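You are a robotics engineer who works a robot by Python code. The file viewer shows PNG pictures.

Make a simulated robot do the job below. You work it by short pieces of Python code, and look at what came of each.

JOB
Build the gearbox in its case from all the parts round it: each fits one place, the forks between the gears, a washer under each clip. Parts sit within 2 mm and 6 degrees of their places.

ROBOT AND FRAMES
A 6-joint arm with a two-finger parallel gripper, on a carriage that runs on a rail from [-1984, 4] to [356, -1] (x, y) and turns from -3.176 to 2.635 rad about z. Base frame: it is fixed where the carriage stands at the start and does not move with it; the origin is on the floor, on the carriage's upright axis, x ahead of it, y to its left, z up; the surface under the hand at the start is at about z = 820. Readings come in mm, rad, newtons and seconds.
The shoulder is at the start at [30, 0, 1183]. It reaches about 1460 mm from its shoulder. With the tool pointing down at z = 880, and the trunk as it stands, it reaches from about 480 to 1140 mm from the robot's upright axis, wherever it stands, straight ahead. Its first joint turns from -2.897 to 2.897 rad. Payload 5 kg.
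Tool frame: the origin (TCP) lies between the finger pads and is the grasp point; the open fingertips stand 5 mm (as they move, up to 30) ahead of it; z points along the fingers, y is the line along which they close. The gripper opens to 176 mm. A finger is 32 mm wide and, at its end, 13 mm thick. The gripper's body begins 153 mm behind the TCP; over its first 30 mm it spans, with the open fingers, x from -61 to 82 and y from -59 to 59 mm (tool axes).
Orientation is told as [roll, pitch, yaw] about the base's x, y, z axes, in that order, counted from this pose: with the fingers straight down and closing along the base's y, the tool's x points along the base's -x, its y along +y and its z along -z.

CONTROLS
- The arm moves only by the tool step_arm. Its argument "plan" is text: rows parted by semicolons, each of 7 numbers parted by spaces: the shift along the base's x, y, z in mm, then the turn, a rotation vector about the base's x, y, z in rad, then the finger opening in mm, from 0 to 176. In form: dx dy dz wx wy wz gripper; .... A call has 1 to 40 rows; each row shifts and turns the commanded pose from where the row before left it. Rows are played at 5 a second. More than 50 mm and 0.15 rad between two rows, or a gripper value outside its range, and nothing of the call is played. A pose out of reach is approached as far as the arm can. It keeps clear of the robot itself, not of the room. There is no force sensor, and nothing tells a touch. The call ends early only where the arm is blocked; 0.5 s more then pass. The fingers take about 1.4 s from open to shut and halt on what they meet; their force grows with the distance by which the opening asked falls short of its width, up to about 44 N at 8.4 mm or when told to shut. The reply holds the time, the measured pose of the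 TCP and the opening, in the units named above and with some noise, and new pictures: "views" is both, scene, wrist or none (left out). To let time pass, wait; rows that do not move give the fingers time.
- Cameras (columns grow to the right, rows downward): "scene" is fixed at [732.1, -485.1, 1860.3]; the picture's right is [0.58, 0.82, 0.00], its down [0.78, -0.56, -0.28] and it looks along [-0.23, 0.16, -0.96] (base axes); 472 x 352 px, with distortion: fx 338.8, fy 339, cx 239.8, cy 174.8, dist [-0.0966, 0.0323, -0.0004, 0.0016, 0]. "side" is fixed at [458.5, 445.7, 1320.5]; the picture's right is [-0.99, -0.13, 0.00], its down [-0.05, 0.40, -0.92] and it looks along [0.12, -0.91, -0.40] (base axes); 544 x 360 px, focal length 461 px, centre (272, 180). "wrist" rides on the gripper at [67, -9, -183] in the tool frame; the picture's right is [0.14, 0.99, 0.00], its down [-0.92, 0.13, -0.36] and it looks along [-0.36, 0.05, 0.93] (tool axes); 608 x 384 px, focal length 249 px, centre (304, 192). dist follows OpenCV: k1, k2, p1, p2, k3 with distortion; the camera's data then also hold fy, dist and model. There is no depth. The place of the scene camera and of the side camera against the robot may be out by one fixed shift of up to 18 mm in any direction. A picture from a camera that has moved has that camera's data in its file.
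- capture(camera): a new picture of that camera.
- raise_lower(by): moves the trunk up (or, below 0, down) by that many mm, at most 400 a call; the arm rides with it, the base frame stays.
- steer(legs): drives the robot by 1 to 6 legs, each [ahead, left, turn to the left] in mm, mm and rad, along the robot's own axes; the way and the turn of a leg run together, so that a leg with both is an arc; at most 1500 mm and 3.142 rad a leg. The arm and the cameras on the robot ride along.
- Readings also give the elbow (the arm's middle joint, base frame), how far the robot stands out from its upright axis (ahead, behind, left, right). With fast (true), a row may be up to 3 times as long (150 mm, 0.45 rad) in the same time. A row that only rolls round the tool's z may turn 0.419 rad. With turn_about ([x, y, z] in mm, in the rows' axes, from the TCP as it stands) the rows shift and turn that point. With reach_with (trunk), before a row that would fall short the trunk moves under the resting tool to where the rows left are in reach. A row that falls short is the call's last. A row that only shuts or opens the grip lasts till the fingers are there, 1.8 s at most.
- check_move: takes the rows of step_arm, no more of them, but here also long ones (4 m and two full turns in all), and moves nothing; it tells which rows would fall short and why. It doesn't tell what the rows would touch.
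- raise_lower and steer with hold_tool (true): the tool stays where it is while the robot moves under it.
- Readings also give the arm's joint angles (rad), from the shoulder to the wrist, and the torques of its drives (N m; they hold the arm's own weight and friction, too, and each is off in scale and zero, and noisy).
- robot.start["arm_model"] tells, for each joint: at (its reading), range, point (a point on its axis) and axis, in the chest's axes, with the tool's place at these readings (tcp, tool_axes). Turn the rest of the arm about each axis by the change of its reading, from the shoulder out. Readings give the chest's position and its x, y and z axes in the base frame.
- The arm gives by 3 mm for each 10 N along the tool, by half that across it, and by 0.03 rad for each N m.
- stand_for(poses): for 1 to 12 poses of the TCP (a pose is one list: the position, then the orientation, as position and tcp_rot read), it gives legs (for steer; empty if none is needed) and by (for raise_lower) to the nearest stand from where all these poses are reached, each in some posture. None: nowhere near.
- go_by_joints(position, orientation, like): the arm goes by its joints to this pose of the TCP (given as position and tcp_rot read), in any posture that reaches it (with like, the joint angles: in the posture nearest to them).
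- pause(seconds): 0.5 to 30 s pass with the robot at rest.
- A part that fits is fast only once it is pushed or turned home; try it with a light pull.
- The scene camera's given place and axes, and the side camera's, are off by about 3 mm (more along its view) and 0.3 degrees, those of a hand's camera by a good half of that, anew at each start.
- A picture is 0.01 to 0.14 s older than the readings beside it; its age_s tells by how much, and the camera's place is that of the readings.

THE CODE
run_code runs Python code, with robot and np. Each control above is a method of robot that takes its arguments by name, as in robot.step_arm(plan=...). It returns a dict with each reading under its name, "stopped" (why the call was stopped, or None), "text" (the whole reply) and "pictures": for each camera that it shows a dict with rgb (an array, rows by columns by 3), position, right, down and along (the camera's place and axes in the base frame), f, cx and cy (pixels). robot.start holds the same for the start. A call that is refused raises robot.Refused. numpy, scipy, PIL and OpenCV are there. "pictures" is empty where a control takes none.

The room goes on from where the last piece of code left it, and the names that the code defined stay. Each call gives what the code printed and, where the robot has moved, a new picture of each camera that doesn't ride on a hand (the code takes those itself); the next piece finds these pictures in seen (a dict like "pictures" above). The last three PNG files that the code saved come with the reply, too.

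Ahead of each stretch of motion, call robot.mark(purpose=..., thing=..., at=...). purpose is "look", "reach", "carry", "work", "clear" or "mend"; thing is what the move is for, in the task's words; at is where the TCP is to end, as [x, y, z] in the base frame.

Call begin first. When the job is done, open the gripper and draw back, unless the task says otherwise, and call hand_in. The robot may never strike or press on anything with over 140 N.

Request:
begin()

```text
The code runs in /workdir/runs/start0.
time: 0.0
position: [159.5, -498.6, 1177.8]
tcp_rot: [0.0, 0.0, 0.0]
width: 175.9
joint angles: [1.318, 0.169, 0.0, 2.196, 0.0, 0.777, -1.318]
joint torques: [0.39, -31.84, 0.75, -17.65, 0.31, -0.37, -0.05]
elbow: [68.0, -149.7, 1813.2]
trunk travel left (down, up): [-150.0, 200.0]
robot x, y, heading: [0.2, 1.5, -0.001]
stands out: [586.0, 2214.0, 344.0, 619.0]
chest position: [-0.4, -0.1, 1183.1]
chest axes: [[1.0, 0.0, 0.0], [0.0, 1.0, 0.0], [0.0, 0.0, 1.0]]
at 0 s; pictures: scene, side
```

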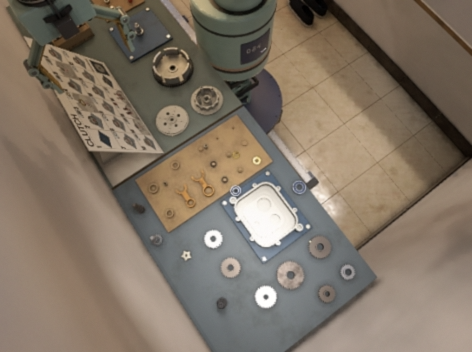

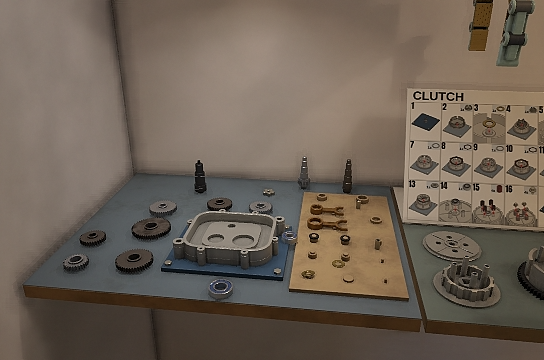

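```python
import numpy as np, cv2, json, os
from PIL import Image
print(robot.start.keys())
for k,v in robot.start.items():
    if k not in ('pictures','text'): print(k, v)
for c,p in robot.start['pictures'].items():
    print(c, {k:(v if k!='rgb' else v.shape) for k,v in p.items()})
print(os.getcwd(), os.listdir('.'))
def save(img,name,scale=1,crop=None):
    if crop is not None:
        x0,y0,x1,y1=crop; img=img[y0:y1,x0:x1]
    if scale!=1: img=cv2.resize(img,None,fx=scale,fy=scale,interpolation=cv2.INTER_CUBIC)
    Image.fromarray(np.ascontiguousarray(img)).save(name)
save(robot.start['pictures']['scene']['rgb'],'a.png',5,(110,100,390,330))
save(robot.start['pictures']['side']['rgb'],'b.png',4,(40,140,420,320))
r=robot.capture(camera='wrist')
print(r['text'])
save(r['pictures']['wrist']['rgb'],'c.png',2)
```

```text
dict_keys(['stopped', 'text', 'time', 'position', 'tcp_rot', 'width', 'joint angles', 'joint torques', 'elbow', 'trunk travel left (down, up)', 'robot x, y, heading', 'stands out', 'chest position', 'chest axes', 'pictures', 'arm_model'])
stopped None
time 0.0
position [159.5, -498.6, 1177.8]
tcp_rot [0.0, 0.0, 0.0]
width 175.9
joint angles [1.318, 0.169, 0.0, 2.196, 0.0, 0.777, -1.318]
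joint torques [0.39, -31.84, 0.75, -17.65, 0.31, -0.37, -0.05]
elbow [68.0, -149.7, 1813.2]
trunk travel left (down, up) [-150.0, 200.0]
robot x, y, heading [0.2, 1.5, -0.001]
stands out [586.0, 2214.0, 344.0, 619.0]
chest position [-0.4, -0.1, 1183.1]
chest axes [[1.0, 0.0, 0.0], [0.0, 1.0, 0.0], [0.0, 0.0, 1.0]]
arm_model {'at': [1.31755, 0.1693, 0.0, 2.19615, -0.00017, 0.77615, -1.31737], 'range': [[-2.86234, 2.86234], [-1.46608, 2.05949], [0.0, 0.0], [0.03491, 2.56563], [-2.86234, 2.86234], [-2.00713, 2.00713], [-3.00197, 3.00197]], 'point': [[30.0, 0.0, -178.0], [30.0, 0.0, 0.0], [38.2, -31.8, 192.1], [68.6, -148.9, 632.7], [103.0, -282.1, 556.8], [159.2, -499.0, 328.6], [159.2, -499.0, 258.6]], 'axis': [[0.0, 0.0, -1.0], [0.9681, 0.2506, 0.0], [0.0, 0.0, 0.0], [0.9681, 0.2506, 0.0], [0.1756, -0.6782, -0.7136], [0.9681, 0.2507, -0.0001], [-0.0001, -0.0001, -1.0]], 'slides': [False, False, False, False, False, False, False], 'tcp': [159.2, -499.0, -4.4], 'tool_axes': [[-1.0, 0.0, 0.0001], [0.0, 1.0, -0.0001], [-0.0001, -0.0001, -1.0]]}
scene {'position': array([ 732.1, -485.1, 1860.3]), 'right': array([0.579 , 0.8154, 0.    ]), 'down': array([ 0.7827, -0.5558, -0.2801]), 'along': array([-0.2283,  0.1621, -0.96  ]), 'f': 338.8, 'cx': 239.8, 'cy': 174.8, 'fy': 339.0, 'dist': array([-0.0966,  0.0323, -0.0004,  0.0016,  0.    ]), 'model': 'radial', 'age_s': 0.046, 'rgb': (352, 472, 3)}
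wrist {'position': array([  91.9, -508.6, 1361.2]), 'right': array([-1.384e-01,  9.904e-01, -8.000e-04]), 'down': array([0.9231, 0.1293, 0.3621]), 'along': array([ 0.3588,  0.0494, -0.9321]), 'f': 248.6, 'cx': 304.0, 'cy': 192.0, 'age_s': 0.041, 'rgb': (384, 608, 3)}
side {'position': array([ 458.5,  445.7, 1320.5]), 'right': array([-0.9918, -0.1279,  0.    ]), 'down': array([-0.0513,  0.3975, -0.9162]), 'along': array([ 0.1172, -0.9086, -0.4008]), 'f': 461.3, 'cx': 272.0, 'cy': 180.0, 'age_s': 0.047, 'rgb': (360, 544, 3)}
/workdir/runs/start0 ['now.json', '.link', '.new', '.mark', '.shown', 'printed.txt', 'pics']
taken
at 0 s; pictures: a.png, b.png, c.png
```

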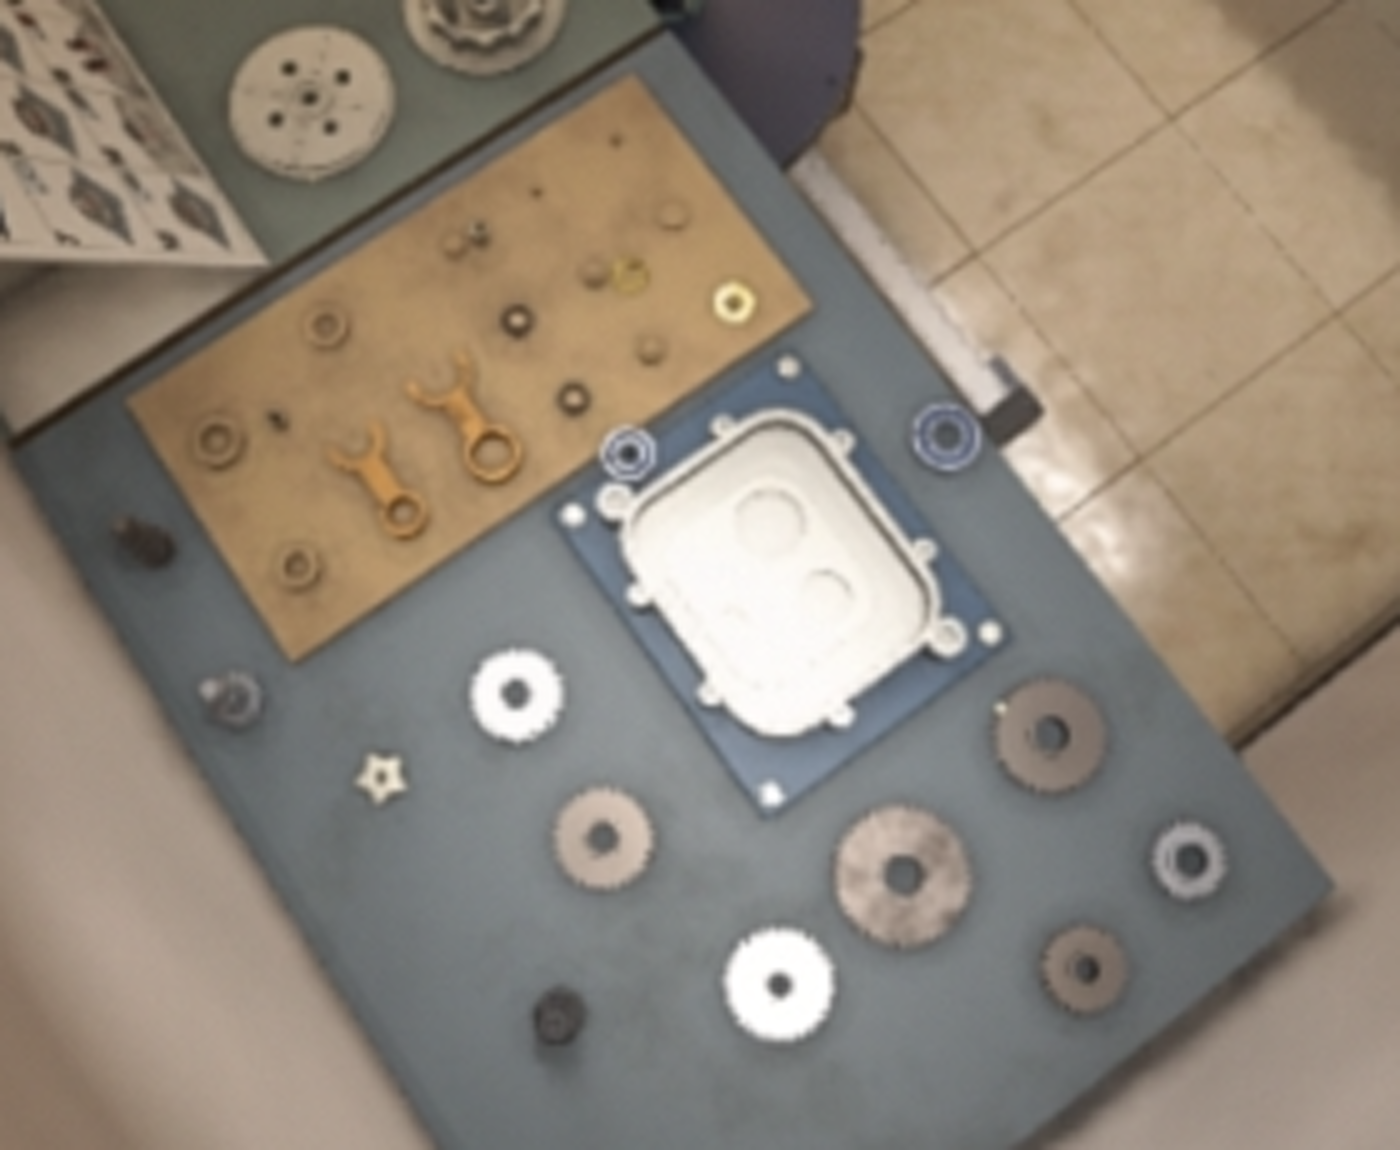

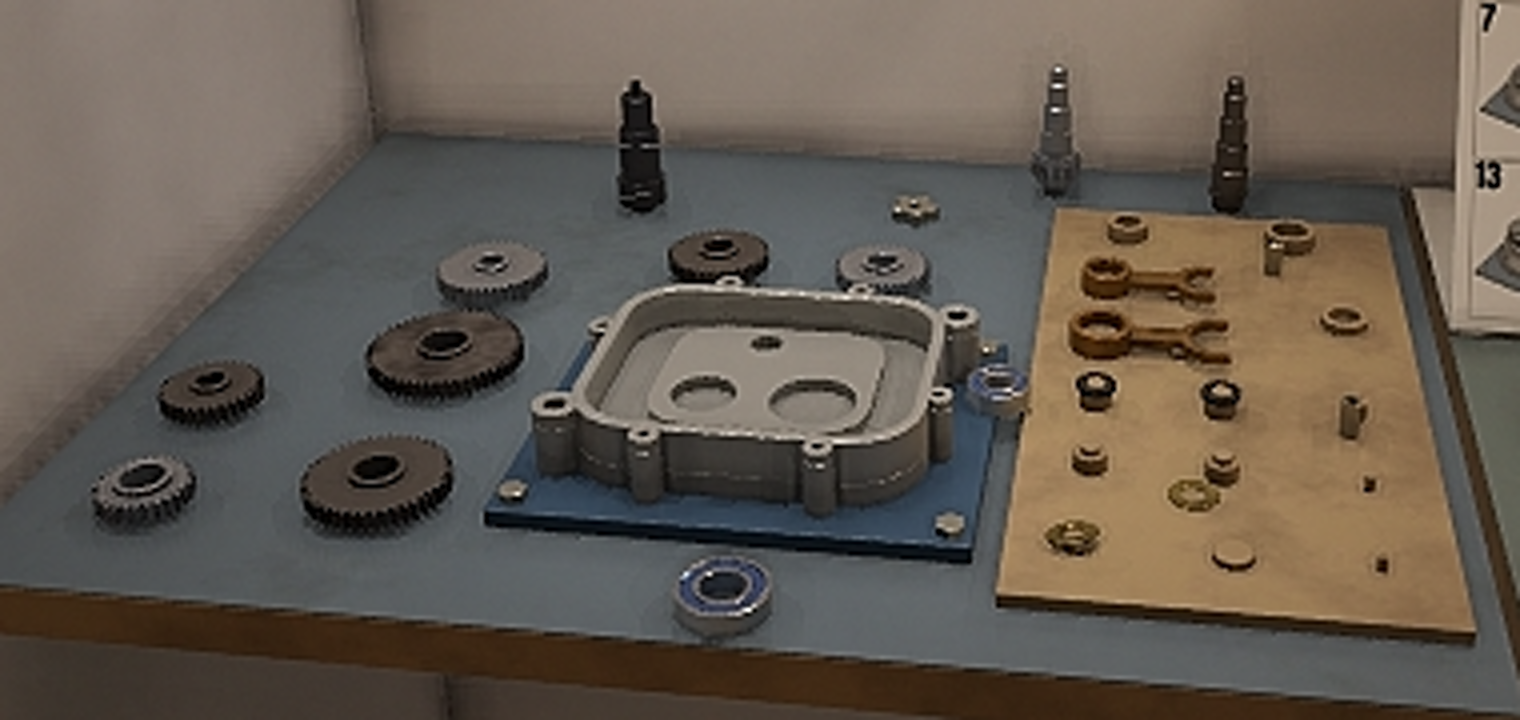

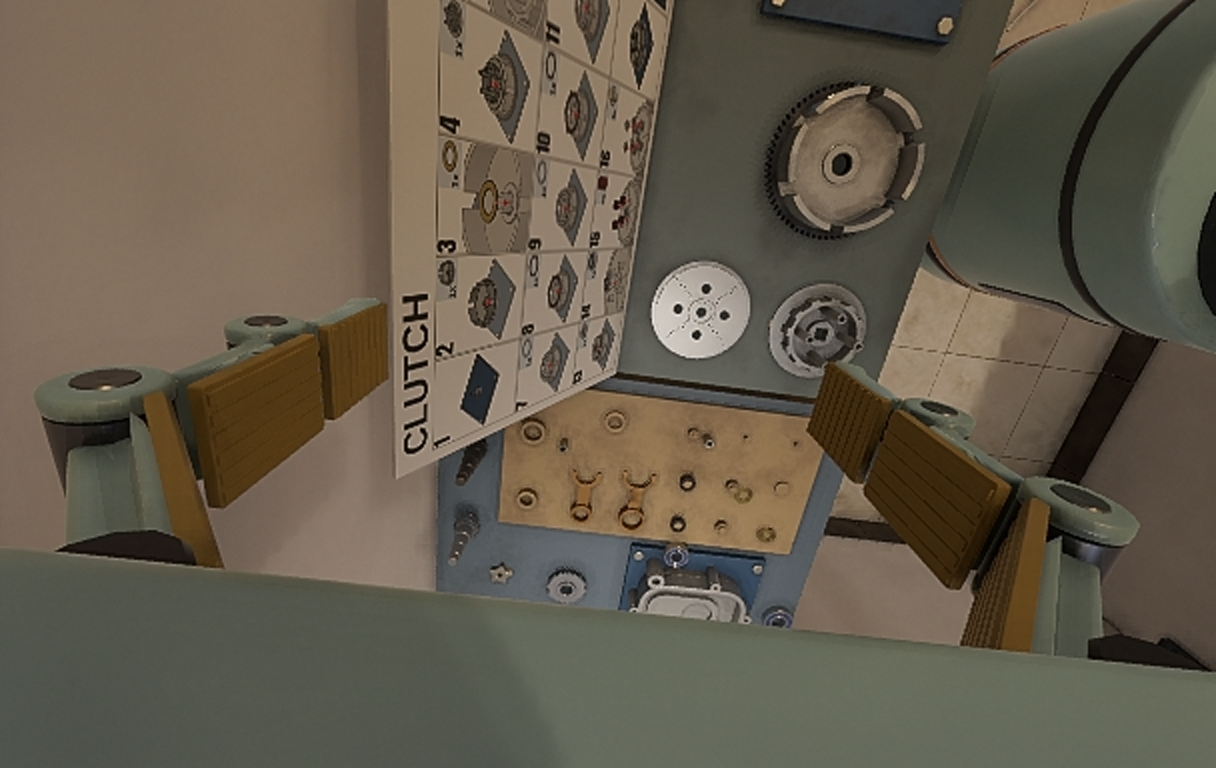

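```python
import time
def avg(cam,n=8):
    ims=[];ps=[]
    for i in range(n):
        p=robot.capture(camera=cam)['pictures'][cam]; ims.append(p['rgb'].astype(np.float32)); ps.append(p)
    q=dict(ps[-1]); q['rgbf']=np.mean(ims,0); q['rgb']=np.clip(q['rgbf']+0.5,0,255).astype(np.uint8)
    for k in ('position','right','down','along'): q[k]=np.mean([p[k] for p in ps],0)
    q['sd']=np.std(ims,0).mean()
    return q
t=time.time()
S0=avg('scene',12); D0=avg('side',12); W0=avg('wrist',8)
print(time.time()-t,S0['sd'],D0['sd'],W0['sd'])
def gam(img,g=0.7): return (255*(np.clip(img,0,255)/255.)**g).astype(np.uint8)
def save(img,name,scale=1,crop=None,g=1.0):
    if crop is not None:
        x0,y0,x1,y1=crop; img=img[max(y0,0):y1,max(x0,0):x1]
    img=img.astype(np.float32)
    if scale!=1: img=cv2.resize(img,None,fx=scale,fy=scale,interpolation=cv2.INTER_LANCZOS4)
    Image.fromarray(gam(img,g)).save(name)
save(D0['rgbf'],'a.png',9,(280,180,420,305),0.7)
save(D0['rgbf'],'b.png',8,(180,145,365,205),0.7)
save(D0['rgbf'],'c.png',7,(55,190,305,305),0.7)
print(robot.capture(camera='wrist').keys())
```

```text
9.127300500869751 0.7155099 0.71436256 3.3194065
dict_keys(['stopped', 'text', 'taken', 'pictures'])
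at 0 s; pictures: a.png, b.png, c.png
```

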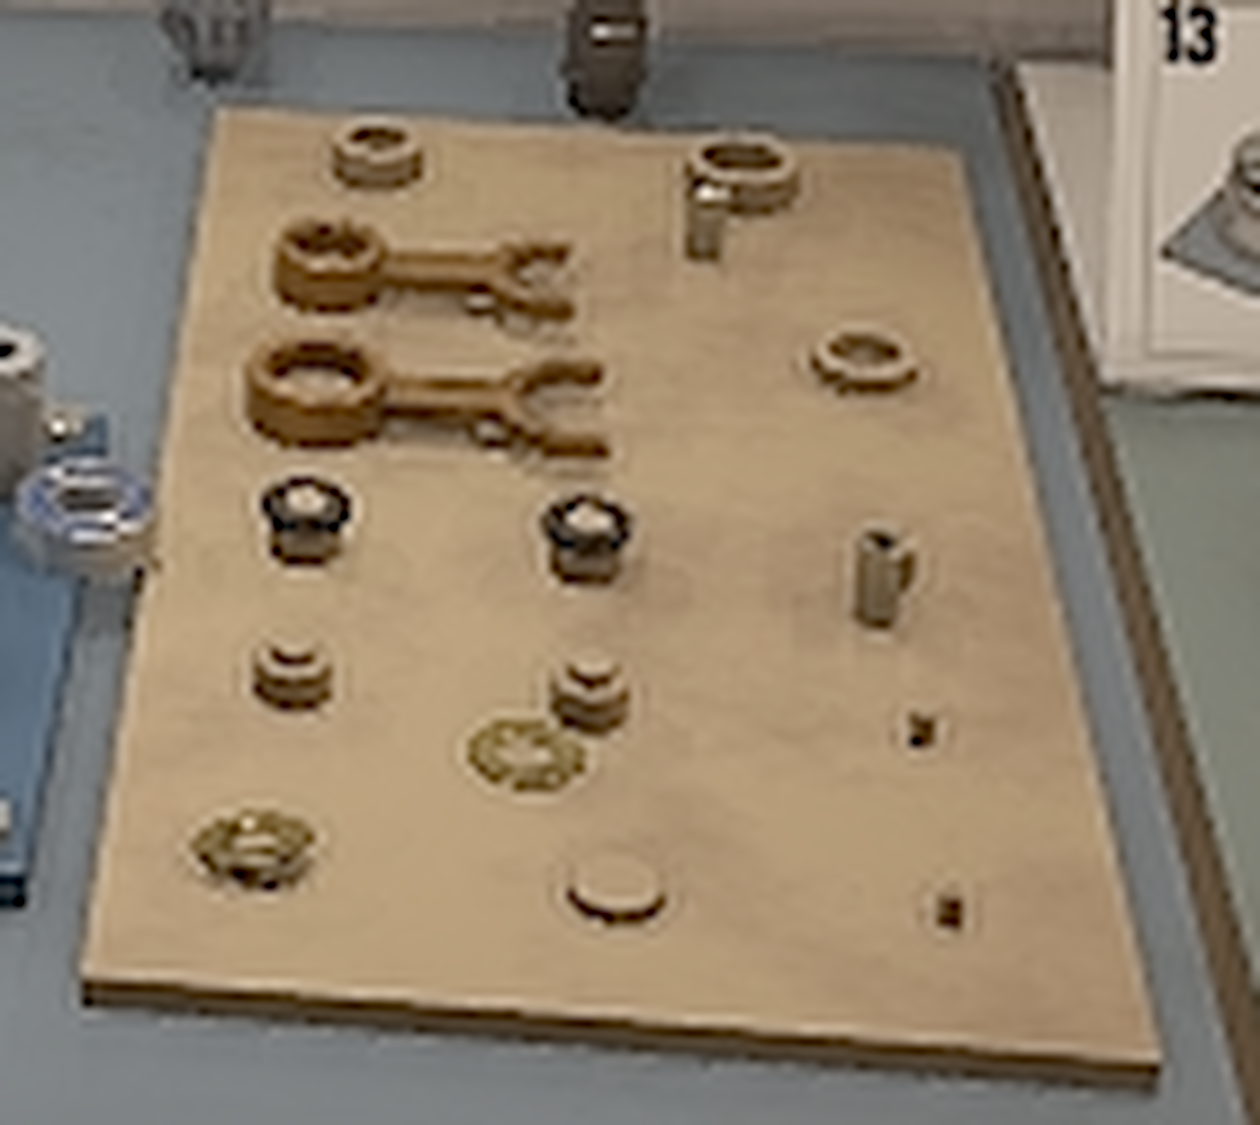

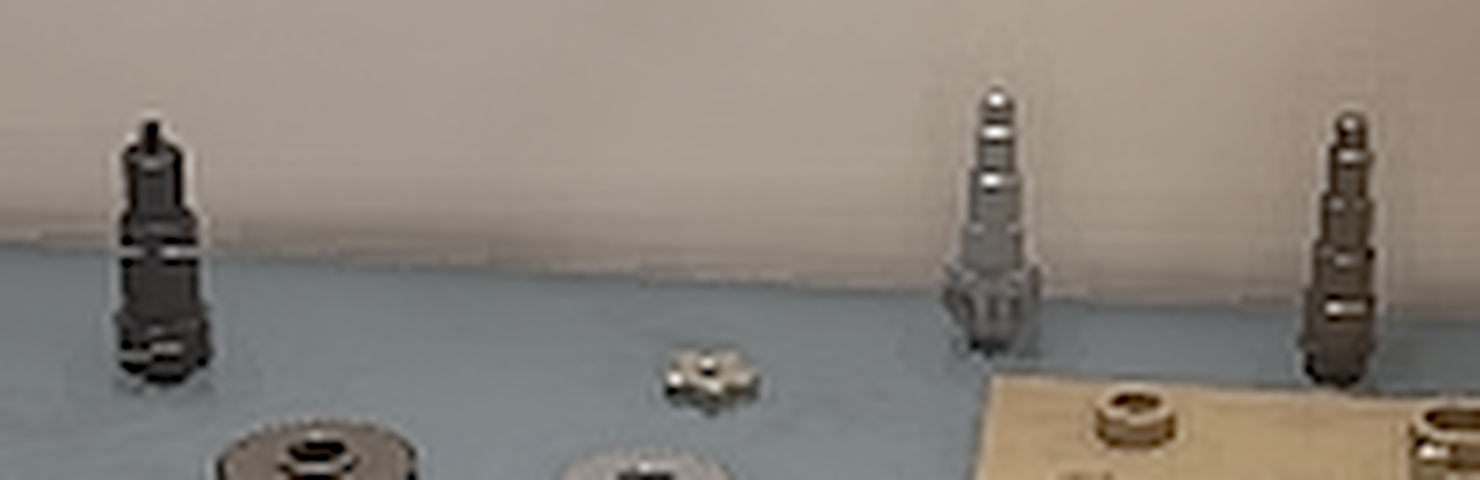

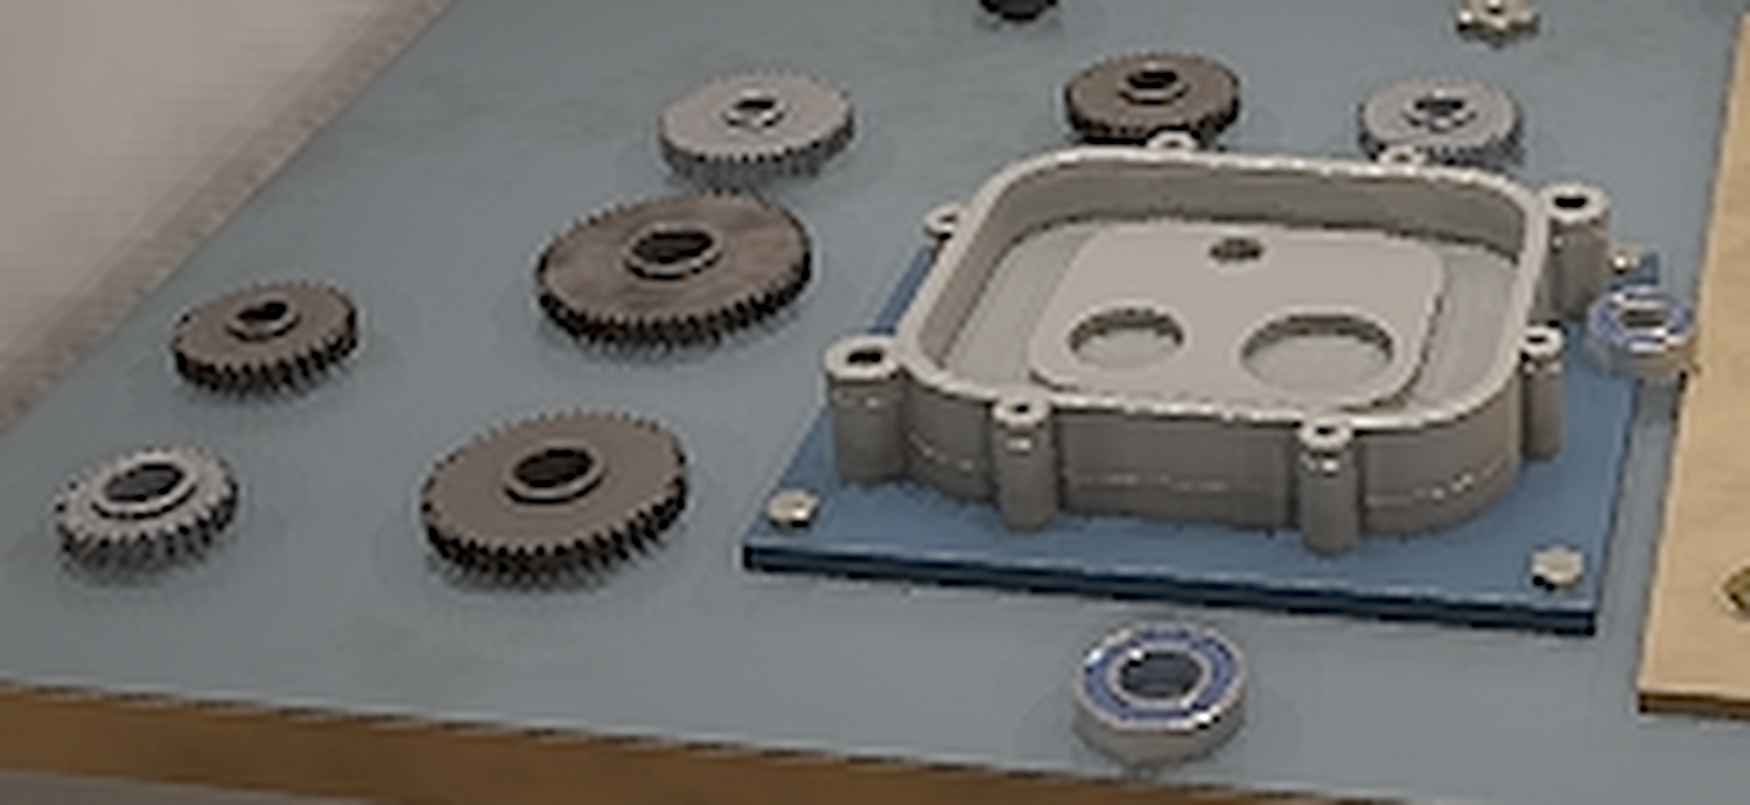

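```python
def proj(c,P):
    P=np.atleast_2d(np.array(P,float))-c['position']
    x=P@c['right']/(P@c['along']); y=P@c['down']/(P@c['along'])
    if 'dist' in c:
        k1,k2,p1,p2,k3=c['dist']; r2=x*x+y*y; g=1+k1*r2+k2*r2**2+k3*r2**3
        x,y=x*g+2*p1*x*y+p2*(r2+2*x*x), y*g+p1*(r2+2*y*y)+2*p2*x*y
    return np.stack([c['f']*x+c['cx'],c.get('fy',c['f'])*y+c['cy']],-1)
def ray(c,uv):
    u,v=uv; x=(u-c['cx'])/c['f']; y=(v-c['cy'])/c.get('fy',c['f'])
    if 'dist' in c:
        x,y=cv2.undistortPoints(np.array([[[x,y]]],float),np.eye(3),np.array(c['dist']))[0,0]
    d=c['along']+x*c['right']+y*c['down']; return d/np.linalg.norm(d)
def onz(c,uv,z):
    d=ray(c,uv); return c['position']+d*(z-c['position'][2])/d[2]
def tri(obs):
    A=np.zeros((3,3));b=np.zeros(3)
    for c,uv in obs:
        d=ray(c,uv);M=np.eye(3)-np.outer(d,d);A+=M;b+=M@c['position']
    P=np.linalg.solve(A,b)
    return P,[np.round(proj(c,P)[0]-uv,1) for c,uv in obs]
sc=lambda x,y:np.array([110+(x+.5)/5-.5,100+(y+.5)/5-.5])
sd=lambda x,y:np.array([40+(x+.5)/4-.5,140+(y+.5)/4-.5])
wr=lambda x,y:np.array([(x+.5)/2-.5,(y+.5)/2-.5])
items={'brgBig':((946,435),(723,586)),'brgSm':((628,452),(998,383)),'g1':((903,875),(443,343)),'g2':((1050,735),(375,467)),'g3':((1190,860),(143,474)),'g4':((1086,969),(211,379)),
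'g5':((780,985),(491,262)),'g6':((603,838),(718,247)),'g7':((516,694),(883,261)),'star':((381,777),(915,203)),
'bolt1':((788,366),(949,522)),'bolt2':((990,633),(513,488)),'bolt3':((572,514),(988,347)),'boss1':((946,636),(553,403)),'boss2':((615,501),(958,316)),
'bc1':((812,305),(998,594)),'bc2':((635,73),(1475,634)),'bc3':((126,402),(1387,228)),'bc4':((294,662),(1057,209)),
'seatBig':((770,520),(813,402)),'seatSm':((826,594),(704,393)),'forkB':((493,453),(1099,323)),'forkS':((403,512),(1106,267)),
'clip1':((574,398),(1096,383)),'clip2':((517,320),(1220,391)),'peg1':((651,349),(1089,451)),'peg2':((595,273),(1222,459)),'w1':((733,302),(1072,535)),'w2':((629,276),(1193,495)),'pad':((674,214),(1233,553)),
'dow1':((478,234),(1352,400)),'dow2':((275,416),(1274,243)),'sp1':((298,566),(1127,221)),'sp2':((216,440),(1290,231)),'sp3':((325,325),(1343,316)),'pin1':((536,191),(1370,483)),'pin2':((616,140),(1382,563)),
'shA_top':((208,690),(1058,68)),'shB_top':((120,522),(1235,78)),'drum_top':((556,1026),(636,82)),'tcorner':((1335,885),(-60,580))}
for k,(a,b) in items.items():
    P,e=tri([(S0,sc(*a)),(D0,sd(*b))]); print(k,np.round(P,1),e)
print(tri([(W0,wr(765,534)),(D0,sd(1072,535))]),tri([(W0,wr(765,534)),(S0,sc(733,302))]))
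save(D0['rgbf'],'a.png',3,None,0.7)
save(S0['rgbf'],'b.png',3,None,0.9)
save(W0['rgbf'],'c.png',7,(215,185,415,320),0.8)
```

```text
brgBig [ 627.7 -185.1  840.2] [array([0.2, 0.2]), array([ 0.4, -0. ])]
brgSm [ 525.1 -353.7  849.4] [array([0.5, 0.5]), array([ 1. , -0.2])]
g1 [ 821.9 -368.6  842.3] [array([0.2, 0.2]), array([0.3, 0. ])]
g2 [ 808.9 -248.6  843.6] [array([0.2, 0.1]), array([0.3, 0. ])]
g3 [ 913.3 -227.5  844.8] [array([-0.1, -0. ]), array([-0.2,  0. ])]
g4 [ 925.1 -315.4  843.6] [array([-0.1, -0. ]), array([-0.2,  0. ])]
g5 [ 829.5 -463.4  842.2] [array([0.1, 0.1]), array([0.2, 0. ])]
g6 [ 703.8 -498.5  842.7] [array([0.3, 0.3]), array([ 0.5, -0. ])]
g7 [ 605.4 -492.9  842.7] [array([0.3, 0.3]), array([ 0.5, -0.1])]
star [ 599.3 -586.2  837. ] [array([0.3, 0.4]), array([ 0.5, -0.1])]
bolt1 [ 536.4 -239.4  843.7] [array([0.4, 0.4]), array([ 0.9, -0.1])]
bolt2 [ 739.8 -240.3  843.4] [array([0. , 0.1]), array([0., 0.])]
bolt3 [ 535.2 -403.2  841.5] [array([0.4, 0.4]), array([ 0.8, -0.1])]
boss1 [ 726.7 -269.1  872.5] [array([0.3, 0.2]), array([ 0.5, -0. ])]
boss2 [ 549.  -380.2  871.3] [array([0.3, 0.4]), array([ 0.6, -0.1])]
bc1 [ 510.9 -200.8  835.7] [array([0.3, 0.4]), array([ 0.8, -0.1])]
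bc2 [ 312.6 -199.2  836. ] [array([0.3, 0.4]), array([ 1. , -0.2])]
bc3 [ 310.7 -593.5  834.2] [array([0.3, 0.4]), array([ 0.6, -0.2])]
bc4 [ 511.4 -592.4  835.3] [array([0.3, 0.3]), array([ 0.5, -0.1])]
seatBig [ 610.6 -309.3  858.1] [array([0.5, 0.4]), array([ 0.9, -0.1])]
seatSm [ 665.2 -309.1  859. ] [array([0.3, 0.2]), array([ 0.5, -0. ])]
forkB [ 477.8 -421.8  849.9] [array([0.4, 0.5]), array([ 0.9, -0.2])]
forkS [ 476.8 -487.3  850.3] [array([0.4, 0.5]), array([ 0.8, -0.2])]
clip1 [ 477.  -361.2  848.5] [array([0.3, 0.4]), array([ 0.7, -0.1])]
clip2 [ 415.  -361.6  848.6] [array([0.4, 0.5]), array([ 1. , -0.2])]
peg1 [ 477.7 -303.3  845.2] [array([0.3, 0.3]), array([ 0.7, -0.1])]
peg2 [ 415.7 -303.3  845.8] [array([0.2, 0.3]), array([ 0.5, -0.1])]
w1 [ 481.6 -241.8  840.1] [array([0.4, 0.4]), array([ 1. , -0.2])]
w2 [ 428.  -285.1  837. ] [array([0.4, 0.4]), array([ 0.9, -0.2])]
pad [ 411.  -237.6  840. ] [array([0.3, 0.4]), array([ 0.9, -0.2])]
dow1 [ 353.3 -350.5  854.4] [array([0.1, 0.2]), array([ 0.3, -0.1])]
dow2 [ 382.3 -519.3  855.9] [array([0.5, 0.6]), array([ 1. , -0.3])]
sp1 [ 466.9 -558.   846.2] [array([0.5, 0.5]), array([ 0.8, -0.2])]
sp2 [ 370.5 -558.1  845.7] [array([0.5, 0.6]), array([ 1. , -0.3])]
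sp3 [ 345.9 -462.2  842.1] [array([0.6, 0.8]), array([ 1.3, -0.4])]
pin1 [ 346.4 -301.3  840. ] [array([0.4, 0.5]), array([ 1. , -0.2])]
pin2 [ 346.9 -238.4  840.2] [array([0.3, 0.5]), array([ 1. , -0.2])]
shA_top [ 514.7 -632.1  913.8] [array([0.5, 0.6]), array([ 0.8, -0.2])]
shB_top [ 405.4 -623.8  916.1] [array([0.6, 0.8]), array([ 1.1, -0.3])]
drum_top [ 770.6 -574.4  913.4] [array([0. , 0.1]), array([0.1, 0. ])]
tcorner [ 978.1 -162.5  826.8] [array([-0.7, -0.3]), array([-1.4, -0.1])]
(array([ 479.74355363, -250.90492277,  830.05270666]), [array([-0.6,  1.7]), array([2.1, 1.6])]) (array([ 477.52758152, -243.19939696,  825.27493982]), [array([1.9, 0.2]), array([-0.9,  1.2])])
at 0 s; pictures: a.png, b.png, c.png
```

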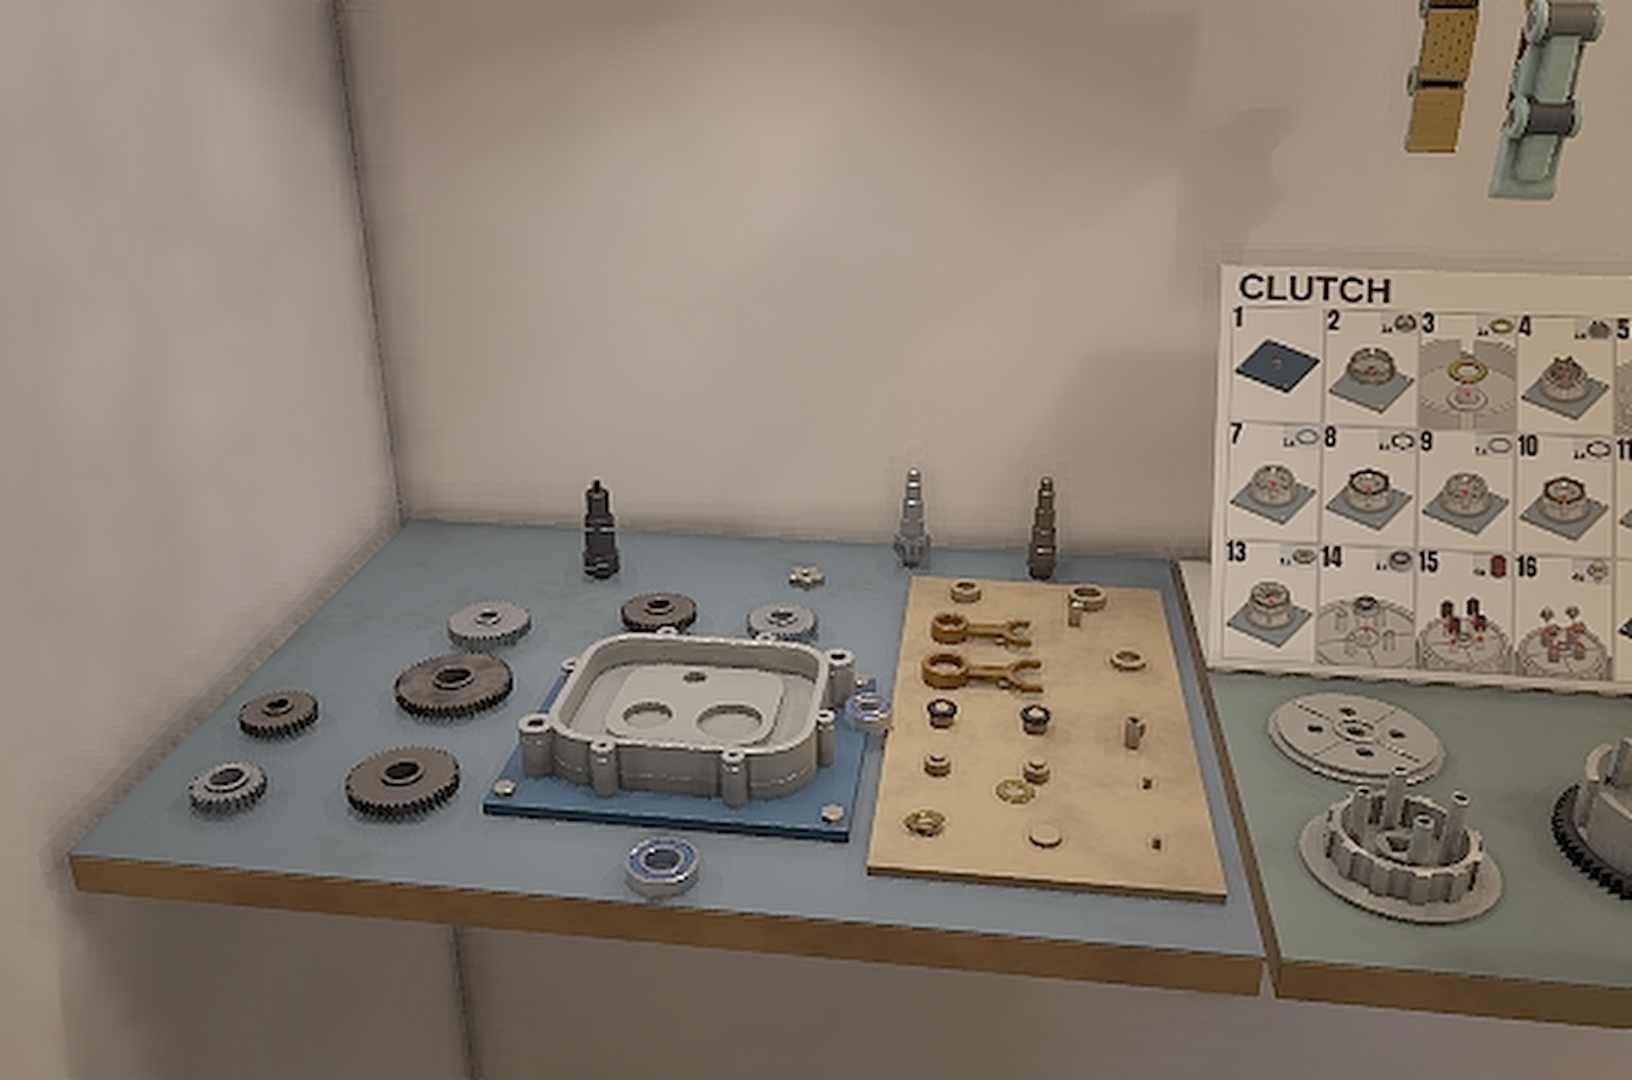

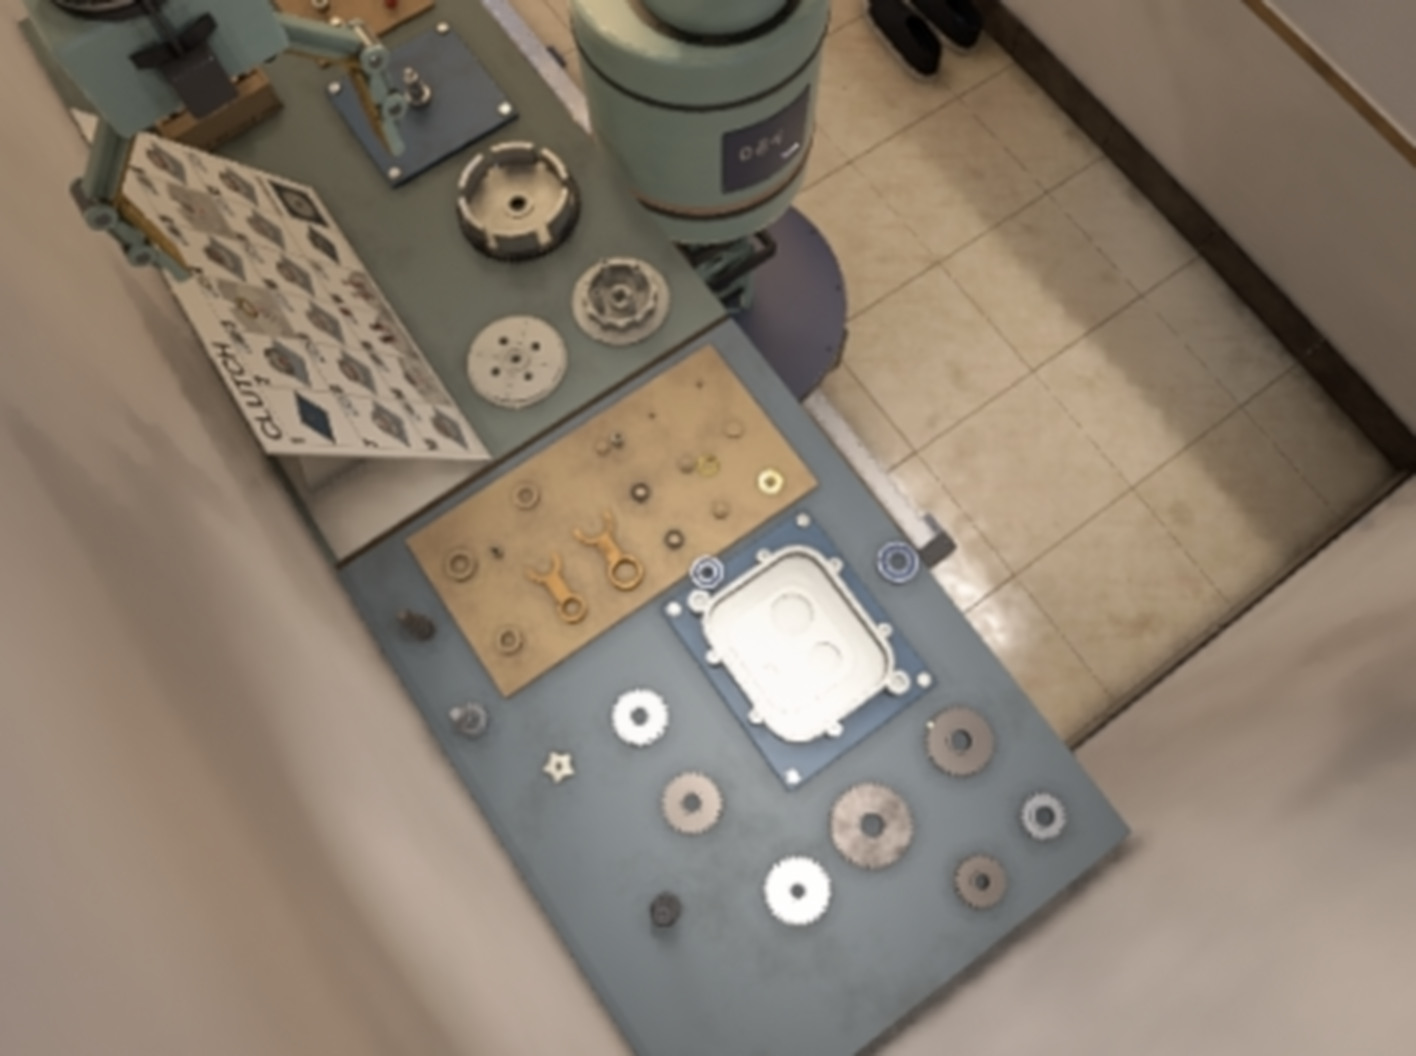

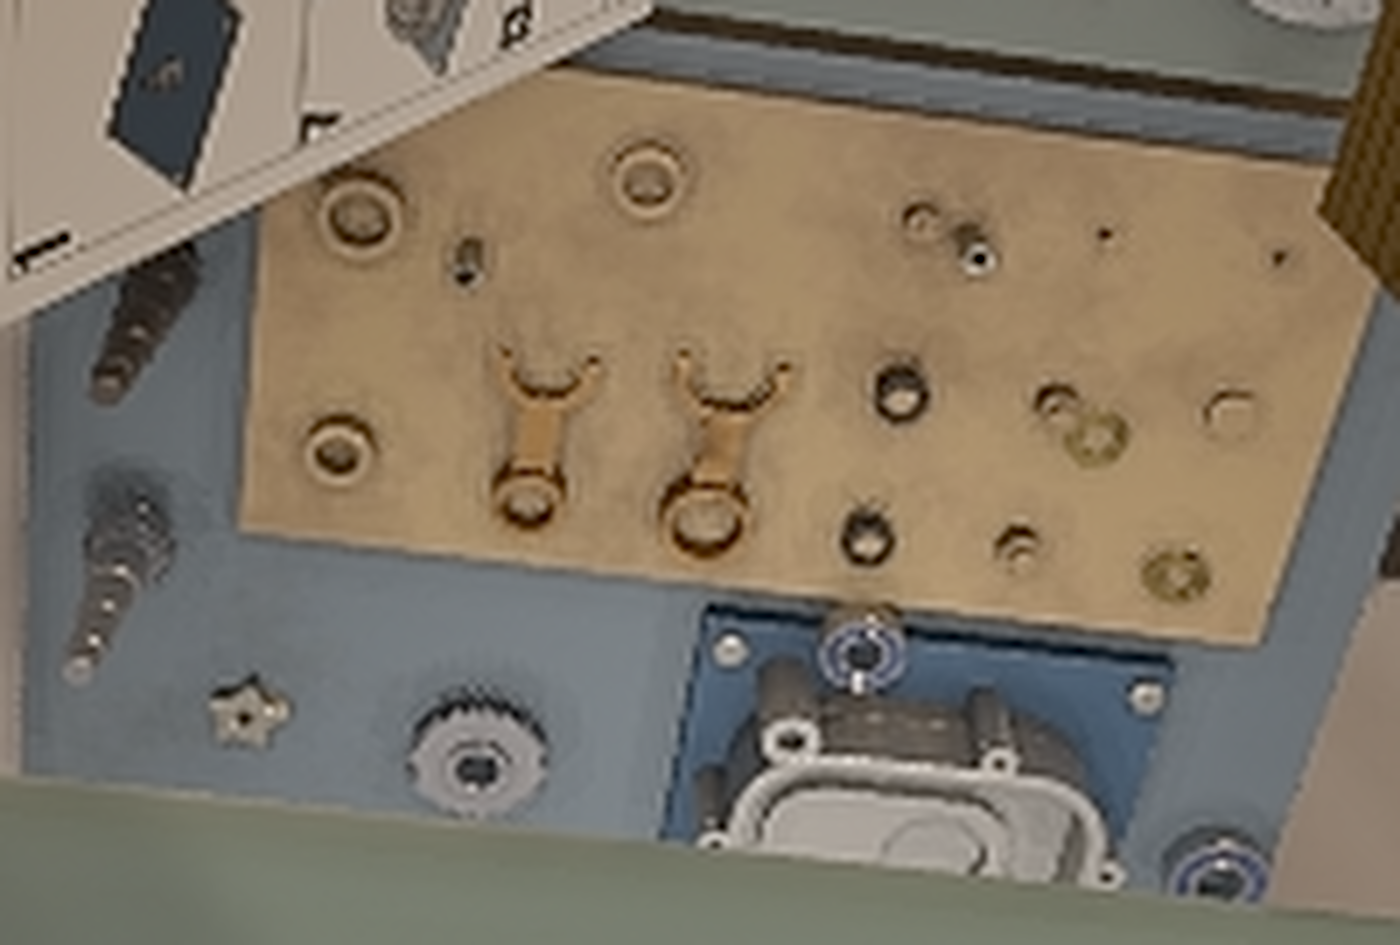

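```python
from scipy.spatial.transform import Rotation as Rot, Slerp
from scipy.optimize import least_squares
from scipy.ndimage import map_coordinates, gaussian_filter
np.set_printoptions(precision=2,suppress=True,linewidth=160)
R0=np.diag([-1.,1,-1])
def RR(yaw,roll=0,pitch=0): return Rot.from_euler('xyz',[roll,pitch,yaw]).as_matrix()@R0
def rpy(R): return Rot.from_matrix(R@R0).as_euler('xyz')
s3=lambda x,y:np.array([(x+.5)/3-.5,(y+.5)/3-.5])
print('sheet top',tri([(S0,s3(268,452)),(D0,s3(1221,265))]))
print('sheet bot',tri([(S0,s3(490,458)),(D0,s3(1208,665))]))
print('table back',onz(S0,s3(340,567),828),onz(S0,s3(636,1050),828),onz(D0,s3(1170,560),828),onz(D0,s3(403,520),828))
print('table front',onz(S0,s3(732,318),828),onz(S0,s3(1130,831),828),onz(S0,s3(860,1052),828))
print('right wall at floor',onz(S0,s3(1075,748),8),onz(S0,s3(1410,472),8))
print('wall corner rays',[ray(D0,s3(*p)) for p in [(335,0),(398,500),(455,930),(472,1075)]])
d=ray(D0,s3(365,250)); 
for X in (980,1000,1020,1040,1060): print(X, D0['position']+d*(X-458.5)/d[0])
print('drum hole',onz(D0,sd(766,343),858.5))
ps=[robot.capture(camera='wrist')['pictures']['wrist'] for i in range(10)]
for k in ('position','along','right'): print(k,np.mean([p[k] for p in ps],0),np.std([p[k] for p in ps],0)*(1 if k=='position' else 1000))
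print(robot.check_move(plan="250 80 -200 0 0 0 100; -60 70 -120 0 0 0 100; 570 120 0 0 0 0 100; -400 -400 30 0 0 -1.5 60")['text'])
print(open('now.json').read()[:600]); print(os.listdir('pics')[:10])
```

```text
sheet top (array([ 287.49, -621.69, 1094.72]), [array([0.6, 0.9]), array([ 1.1, -0.5])])
sheet bot (array([ 286.49, -470.69,  835.17]), [array([0.6, 0.9]), array([ 1.5, -0.5])])
table back [ 290.32 -666.69  828.  ] [ 859.34 -673.38  828.  ] [ 295.89 -669.17  828.  ] [ 986.37 -669.87  828.  ]
table front [ 295.33 -158.99  828.  ] [ 979.48 -162.48  828.  ] [ 982.86 -502.71  828.  ]
right wall at floor [1004.92  107.63    8.  ] [1000.63 1017.96    8.  ]
wall corner rays [array([ 0.43, -0.9 , -0.04]), array([ 0.4 , -0.84, -0.36]), array([ 0.34, -0.71, -0.61]), array([ 0.31, -0.66, -0.69])]
980 [ 980.   -651.04 1080.31]
1000 [1000.  -693.1 1071.1]
1020 [1020.   -735.16 1061.88]
1040 [1040.   -777.22 1052.67]
1060 [1060.   -819.28 1043.46]
drum hole [ 646.75 -361.91  858.5 ]
position [  91.9 -508.6 1361.2] [0. 0. 0.]
along [ 0.36  0.05 -0.93] [0. 0. 0.]
right [-0.14  0.99 -0.  ] [0. 0. 0.]
every row is in reach
{"scene": "pics/001_scene", "side": "pics/001_side"}
['001_scene.png', '025_side.png', '019_side.png', '029_wrist.png', '034_wrist.json', '032_wrist.json', '033_wrist.json', '040_wrist.png', '009_scene.png', '041_wrist.json']
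at 0 s; pictures: scene, side
```

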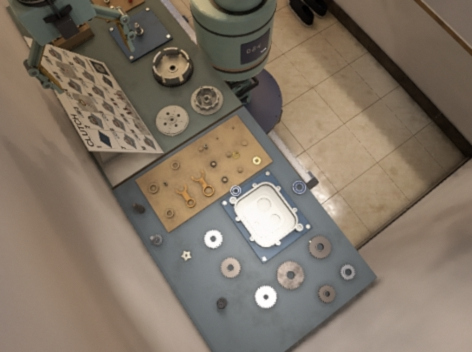

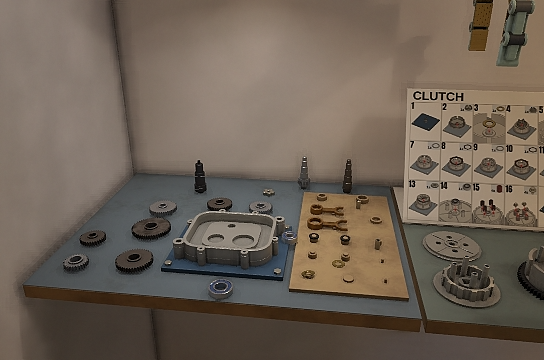

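```python
CMD=dict(p=np.array([159.3,-498.8,1178.2]),e=np.zeros(3),g=176.0)
LAST={}; LOG=[]; PICS={}
def Re(e): return Rot.from_euler('xyz',e).as_matrix()@R0
def W(p=None,yaw=None,g=None,v=45,e=None,w=0.13,d=None): return dict(p=p,yaw=yaw,g=g,v=v,e=e,w=w,d=d)
def build(wps,smooth=1.5,start=None):
    st=start or CMD
    cur=np.r_[st['p'],st['e'],st['g']]; pts=[cur.copy()]; ts=[0.]
    for w in wps:
        n=cur.copy()
        if w['p'] is not None: n[:3]=w['p']
        if w['d'] is not None: n[:3]+=w['d']
        if w['e'] is not None: n[3:6]=w['e']
        if w['yaw'] is not None: n[5]=w['yaw']
        if w['g'] is not None: n[6]=w['g']
        T=max(np.linalg.norm(n[:3]-cur[:3])/w['v'],np.linalg.norm(n[3:6]-cur[3:6])/w['w'],abs(n[6]-cur[6])/24.,0.05)
        ts.append(ts[-1]+T); pts.append(n); cur=n
    pts=np.array(pts); ts=np.array(ts); tot=ts[-1]+smooth; N=max(1,int(np.ceil(tot-1e-6)))
    out=[]
    for i in range(1,N+1):
        t=tot*i/N; tt=t-np.linspace(0,smooth,31)
        out.append([np.interp(tt,ts,pts[:,k]).mean() for k in range(7)])
    out=np.array(out); out[-1]=pts[-1]
    return out
def torows(path,start=None):
    st=start or CMD
    p=st['p'].copy(); R=Re(st['e']); rows=[]
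    for q in path:
        R2=Re(q[3:6]); w=Rot.from_matrix(R2@R.T).as_rotvec(); d=q[:3]-p
        rows.append("%.3f %.3f %.3f %.5f %.5f %.5f %.2f"%(*d,*w,np.clip(q[6],0,176))); p=q[:3].copy(); R=R2
    return rows
def note(r):
    LAST.clear(); LAST.update({k:v for k,v in r.items() if k!='pictures'})
    LOG.append(dict(t=r['time'],cmd=np.r_[CMD['p'],CMD['e'],CMD['g']],p=np.array(r['position']),e=np.array(r['tcp_rot']),w=r['width'],q=np.array(r['joint angles']),tau=np.array(r['joint torques']),chest=np.array(r['chest position'])))
def show(r):
    p=np.array(r['position']); de=Rot.from_matrix(Re(r['tcp_rot'])@Re(CMD['e']).T).as_rotvec()
    print('t=%.1f'%r['time'],'pos',p,'err',p-CMD['p'],'rot',r['tcp_rot'],'rerr(mrad)',np.round(de*1000),'w',r['width'],'tau',r['joint torques'],'STOP '+str(r['stopped']) if r['stopped'] else '')
def play(path,quiet=False):
    for i in range(0,len(path),40):
        seg=path[i:i+40]
        r=robot.step_arm(plan='; '.join(torows(seg)))
        CMD.update(p=seg[-1,:3].copy(),e=seg[-1,3:6].copy(),g=float(seg[-1,6])); note(r)
        if r['stopped']:
            print(r['text']); show(r); raise RuntimeError('stopped: '+str(r['stopped']))
    if not quiet: show(r)
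    return r
def go(*wps,smooth=1.5,quiet=False): return play(build(wps,smooth),quiet)
def chk(*wps,start=None):
    path=build(wps,start=start)
    if len(path)>40: path=path[np.linspace(0,len(path)-1,40).astype(int)]
    return robot.check_move(plan='; '.join(torows(path,start)))['text']
def grip(g,n=1):
    return play(np.array([np.r_[CMD['p'],CMD['e'],g]]*n))
def snap(name,cam='wrist',n=6):
    c=avg(cam,n); c['tcp']=np.array(LAST['position']); c['e']=np.array(LAST['tcp_rot']); c['w']=LAST['width']; c['cmd']=np.r_[CMD['p'],CMD['e'],CMD['g']]; c['cam']=cam; c['name']=name; c['q']=np.array(LAST['joint angles'])
    PICS[name]=c; return c
note(robot.start); W0.update(tcp=np.array(LAST['position']),e=np.zeros(3),w=175.9,cam='wrist',name='w0',cmd=np.r_[CMD['p'],CMD['e'],CMD['g']]); PICS['w0']=W0
robot.mark(purpose='reach',thing='small bearing',at=[522,-358,860])
print(chk(W([330,-440,1150]),W([430,-420,960],g=140)))
r=go(W([330,-440,1150]),W([430,-420,960],g=140)); print(r['text'])
c=snap('w1'); save(c['rgbf'],'a.png',2.6,(0,0,608,330),0.8)
```

```text
every row is in reach
t=2.7 pos [ 430.9 -419.7  961.7] err [0.9 0.3 1.7] rot [0.003, 0.003, 0.002] rerr(mrad) [3. 3. 2.] w 139.7 tau [-0.5, -46.79, 1.67, -10.51, 0.21, -0.45, 0.19] 
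time: 2.7
position: [430.9, -419.7, 961.7]
tcp_rot: [0.003, 0.003, 0.002]
width: 139.7
joint angles: [0.808, 0.538, 0.0, 2.238, 0.0, 0.368, -0.812]
joint torques: [-0.5, -46.79, 1.67, -10.51, 0.21, -0.45, 0.19]
elbow: [289.7, -271.2, 1717.4]
joints allow a turn about the tool's z of: [3.84, -2.094]
trunk travel left (down, up): [-150.0, 200.0]
robot x, y, heading: [0.2, 1.5, -0.001]
stands out: [587.0, 2214.0, 345.0, 521.0]
chest position: [-0.5, 0.0, 1183.2]
chest axes: [[1.0, 0.0, 0.0001], [0.0, 1.0, -0.0001], [-0.0001, 0.0001, 1.0]]
at 3 s; pictures: scene, side, a.png
```

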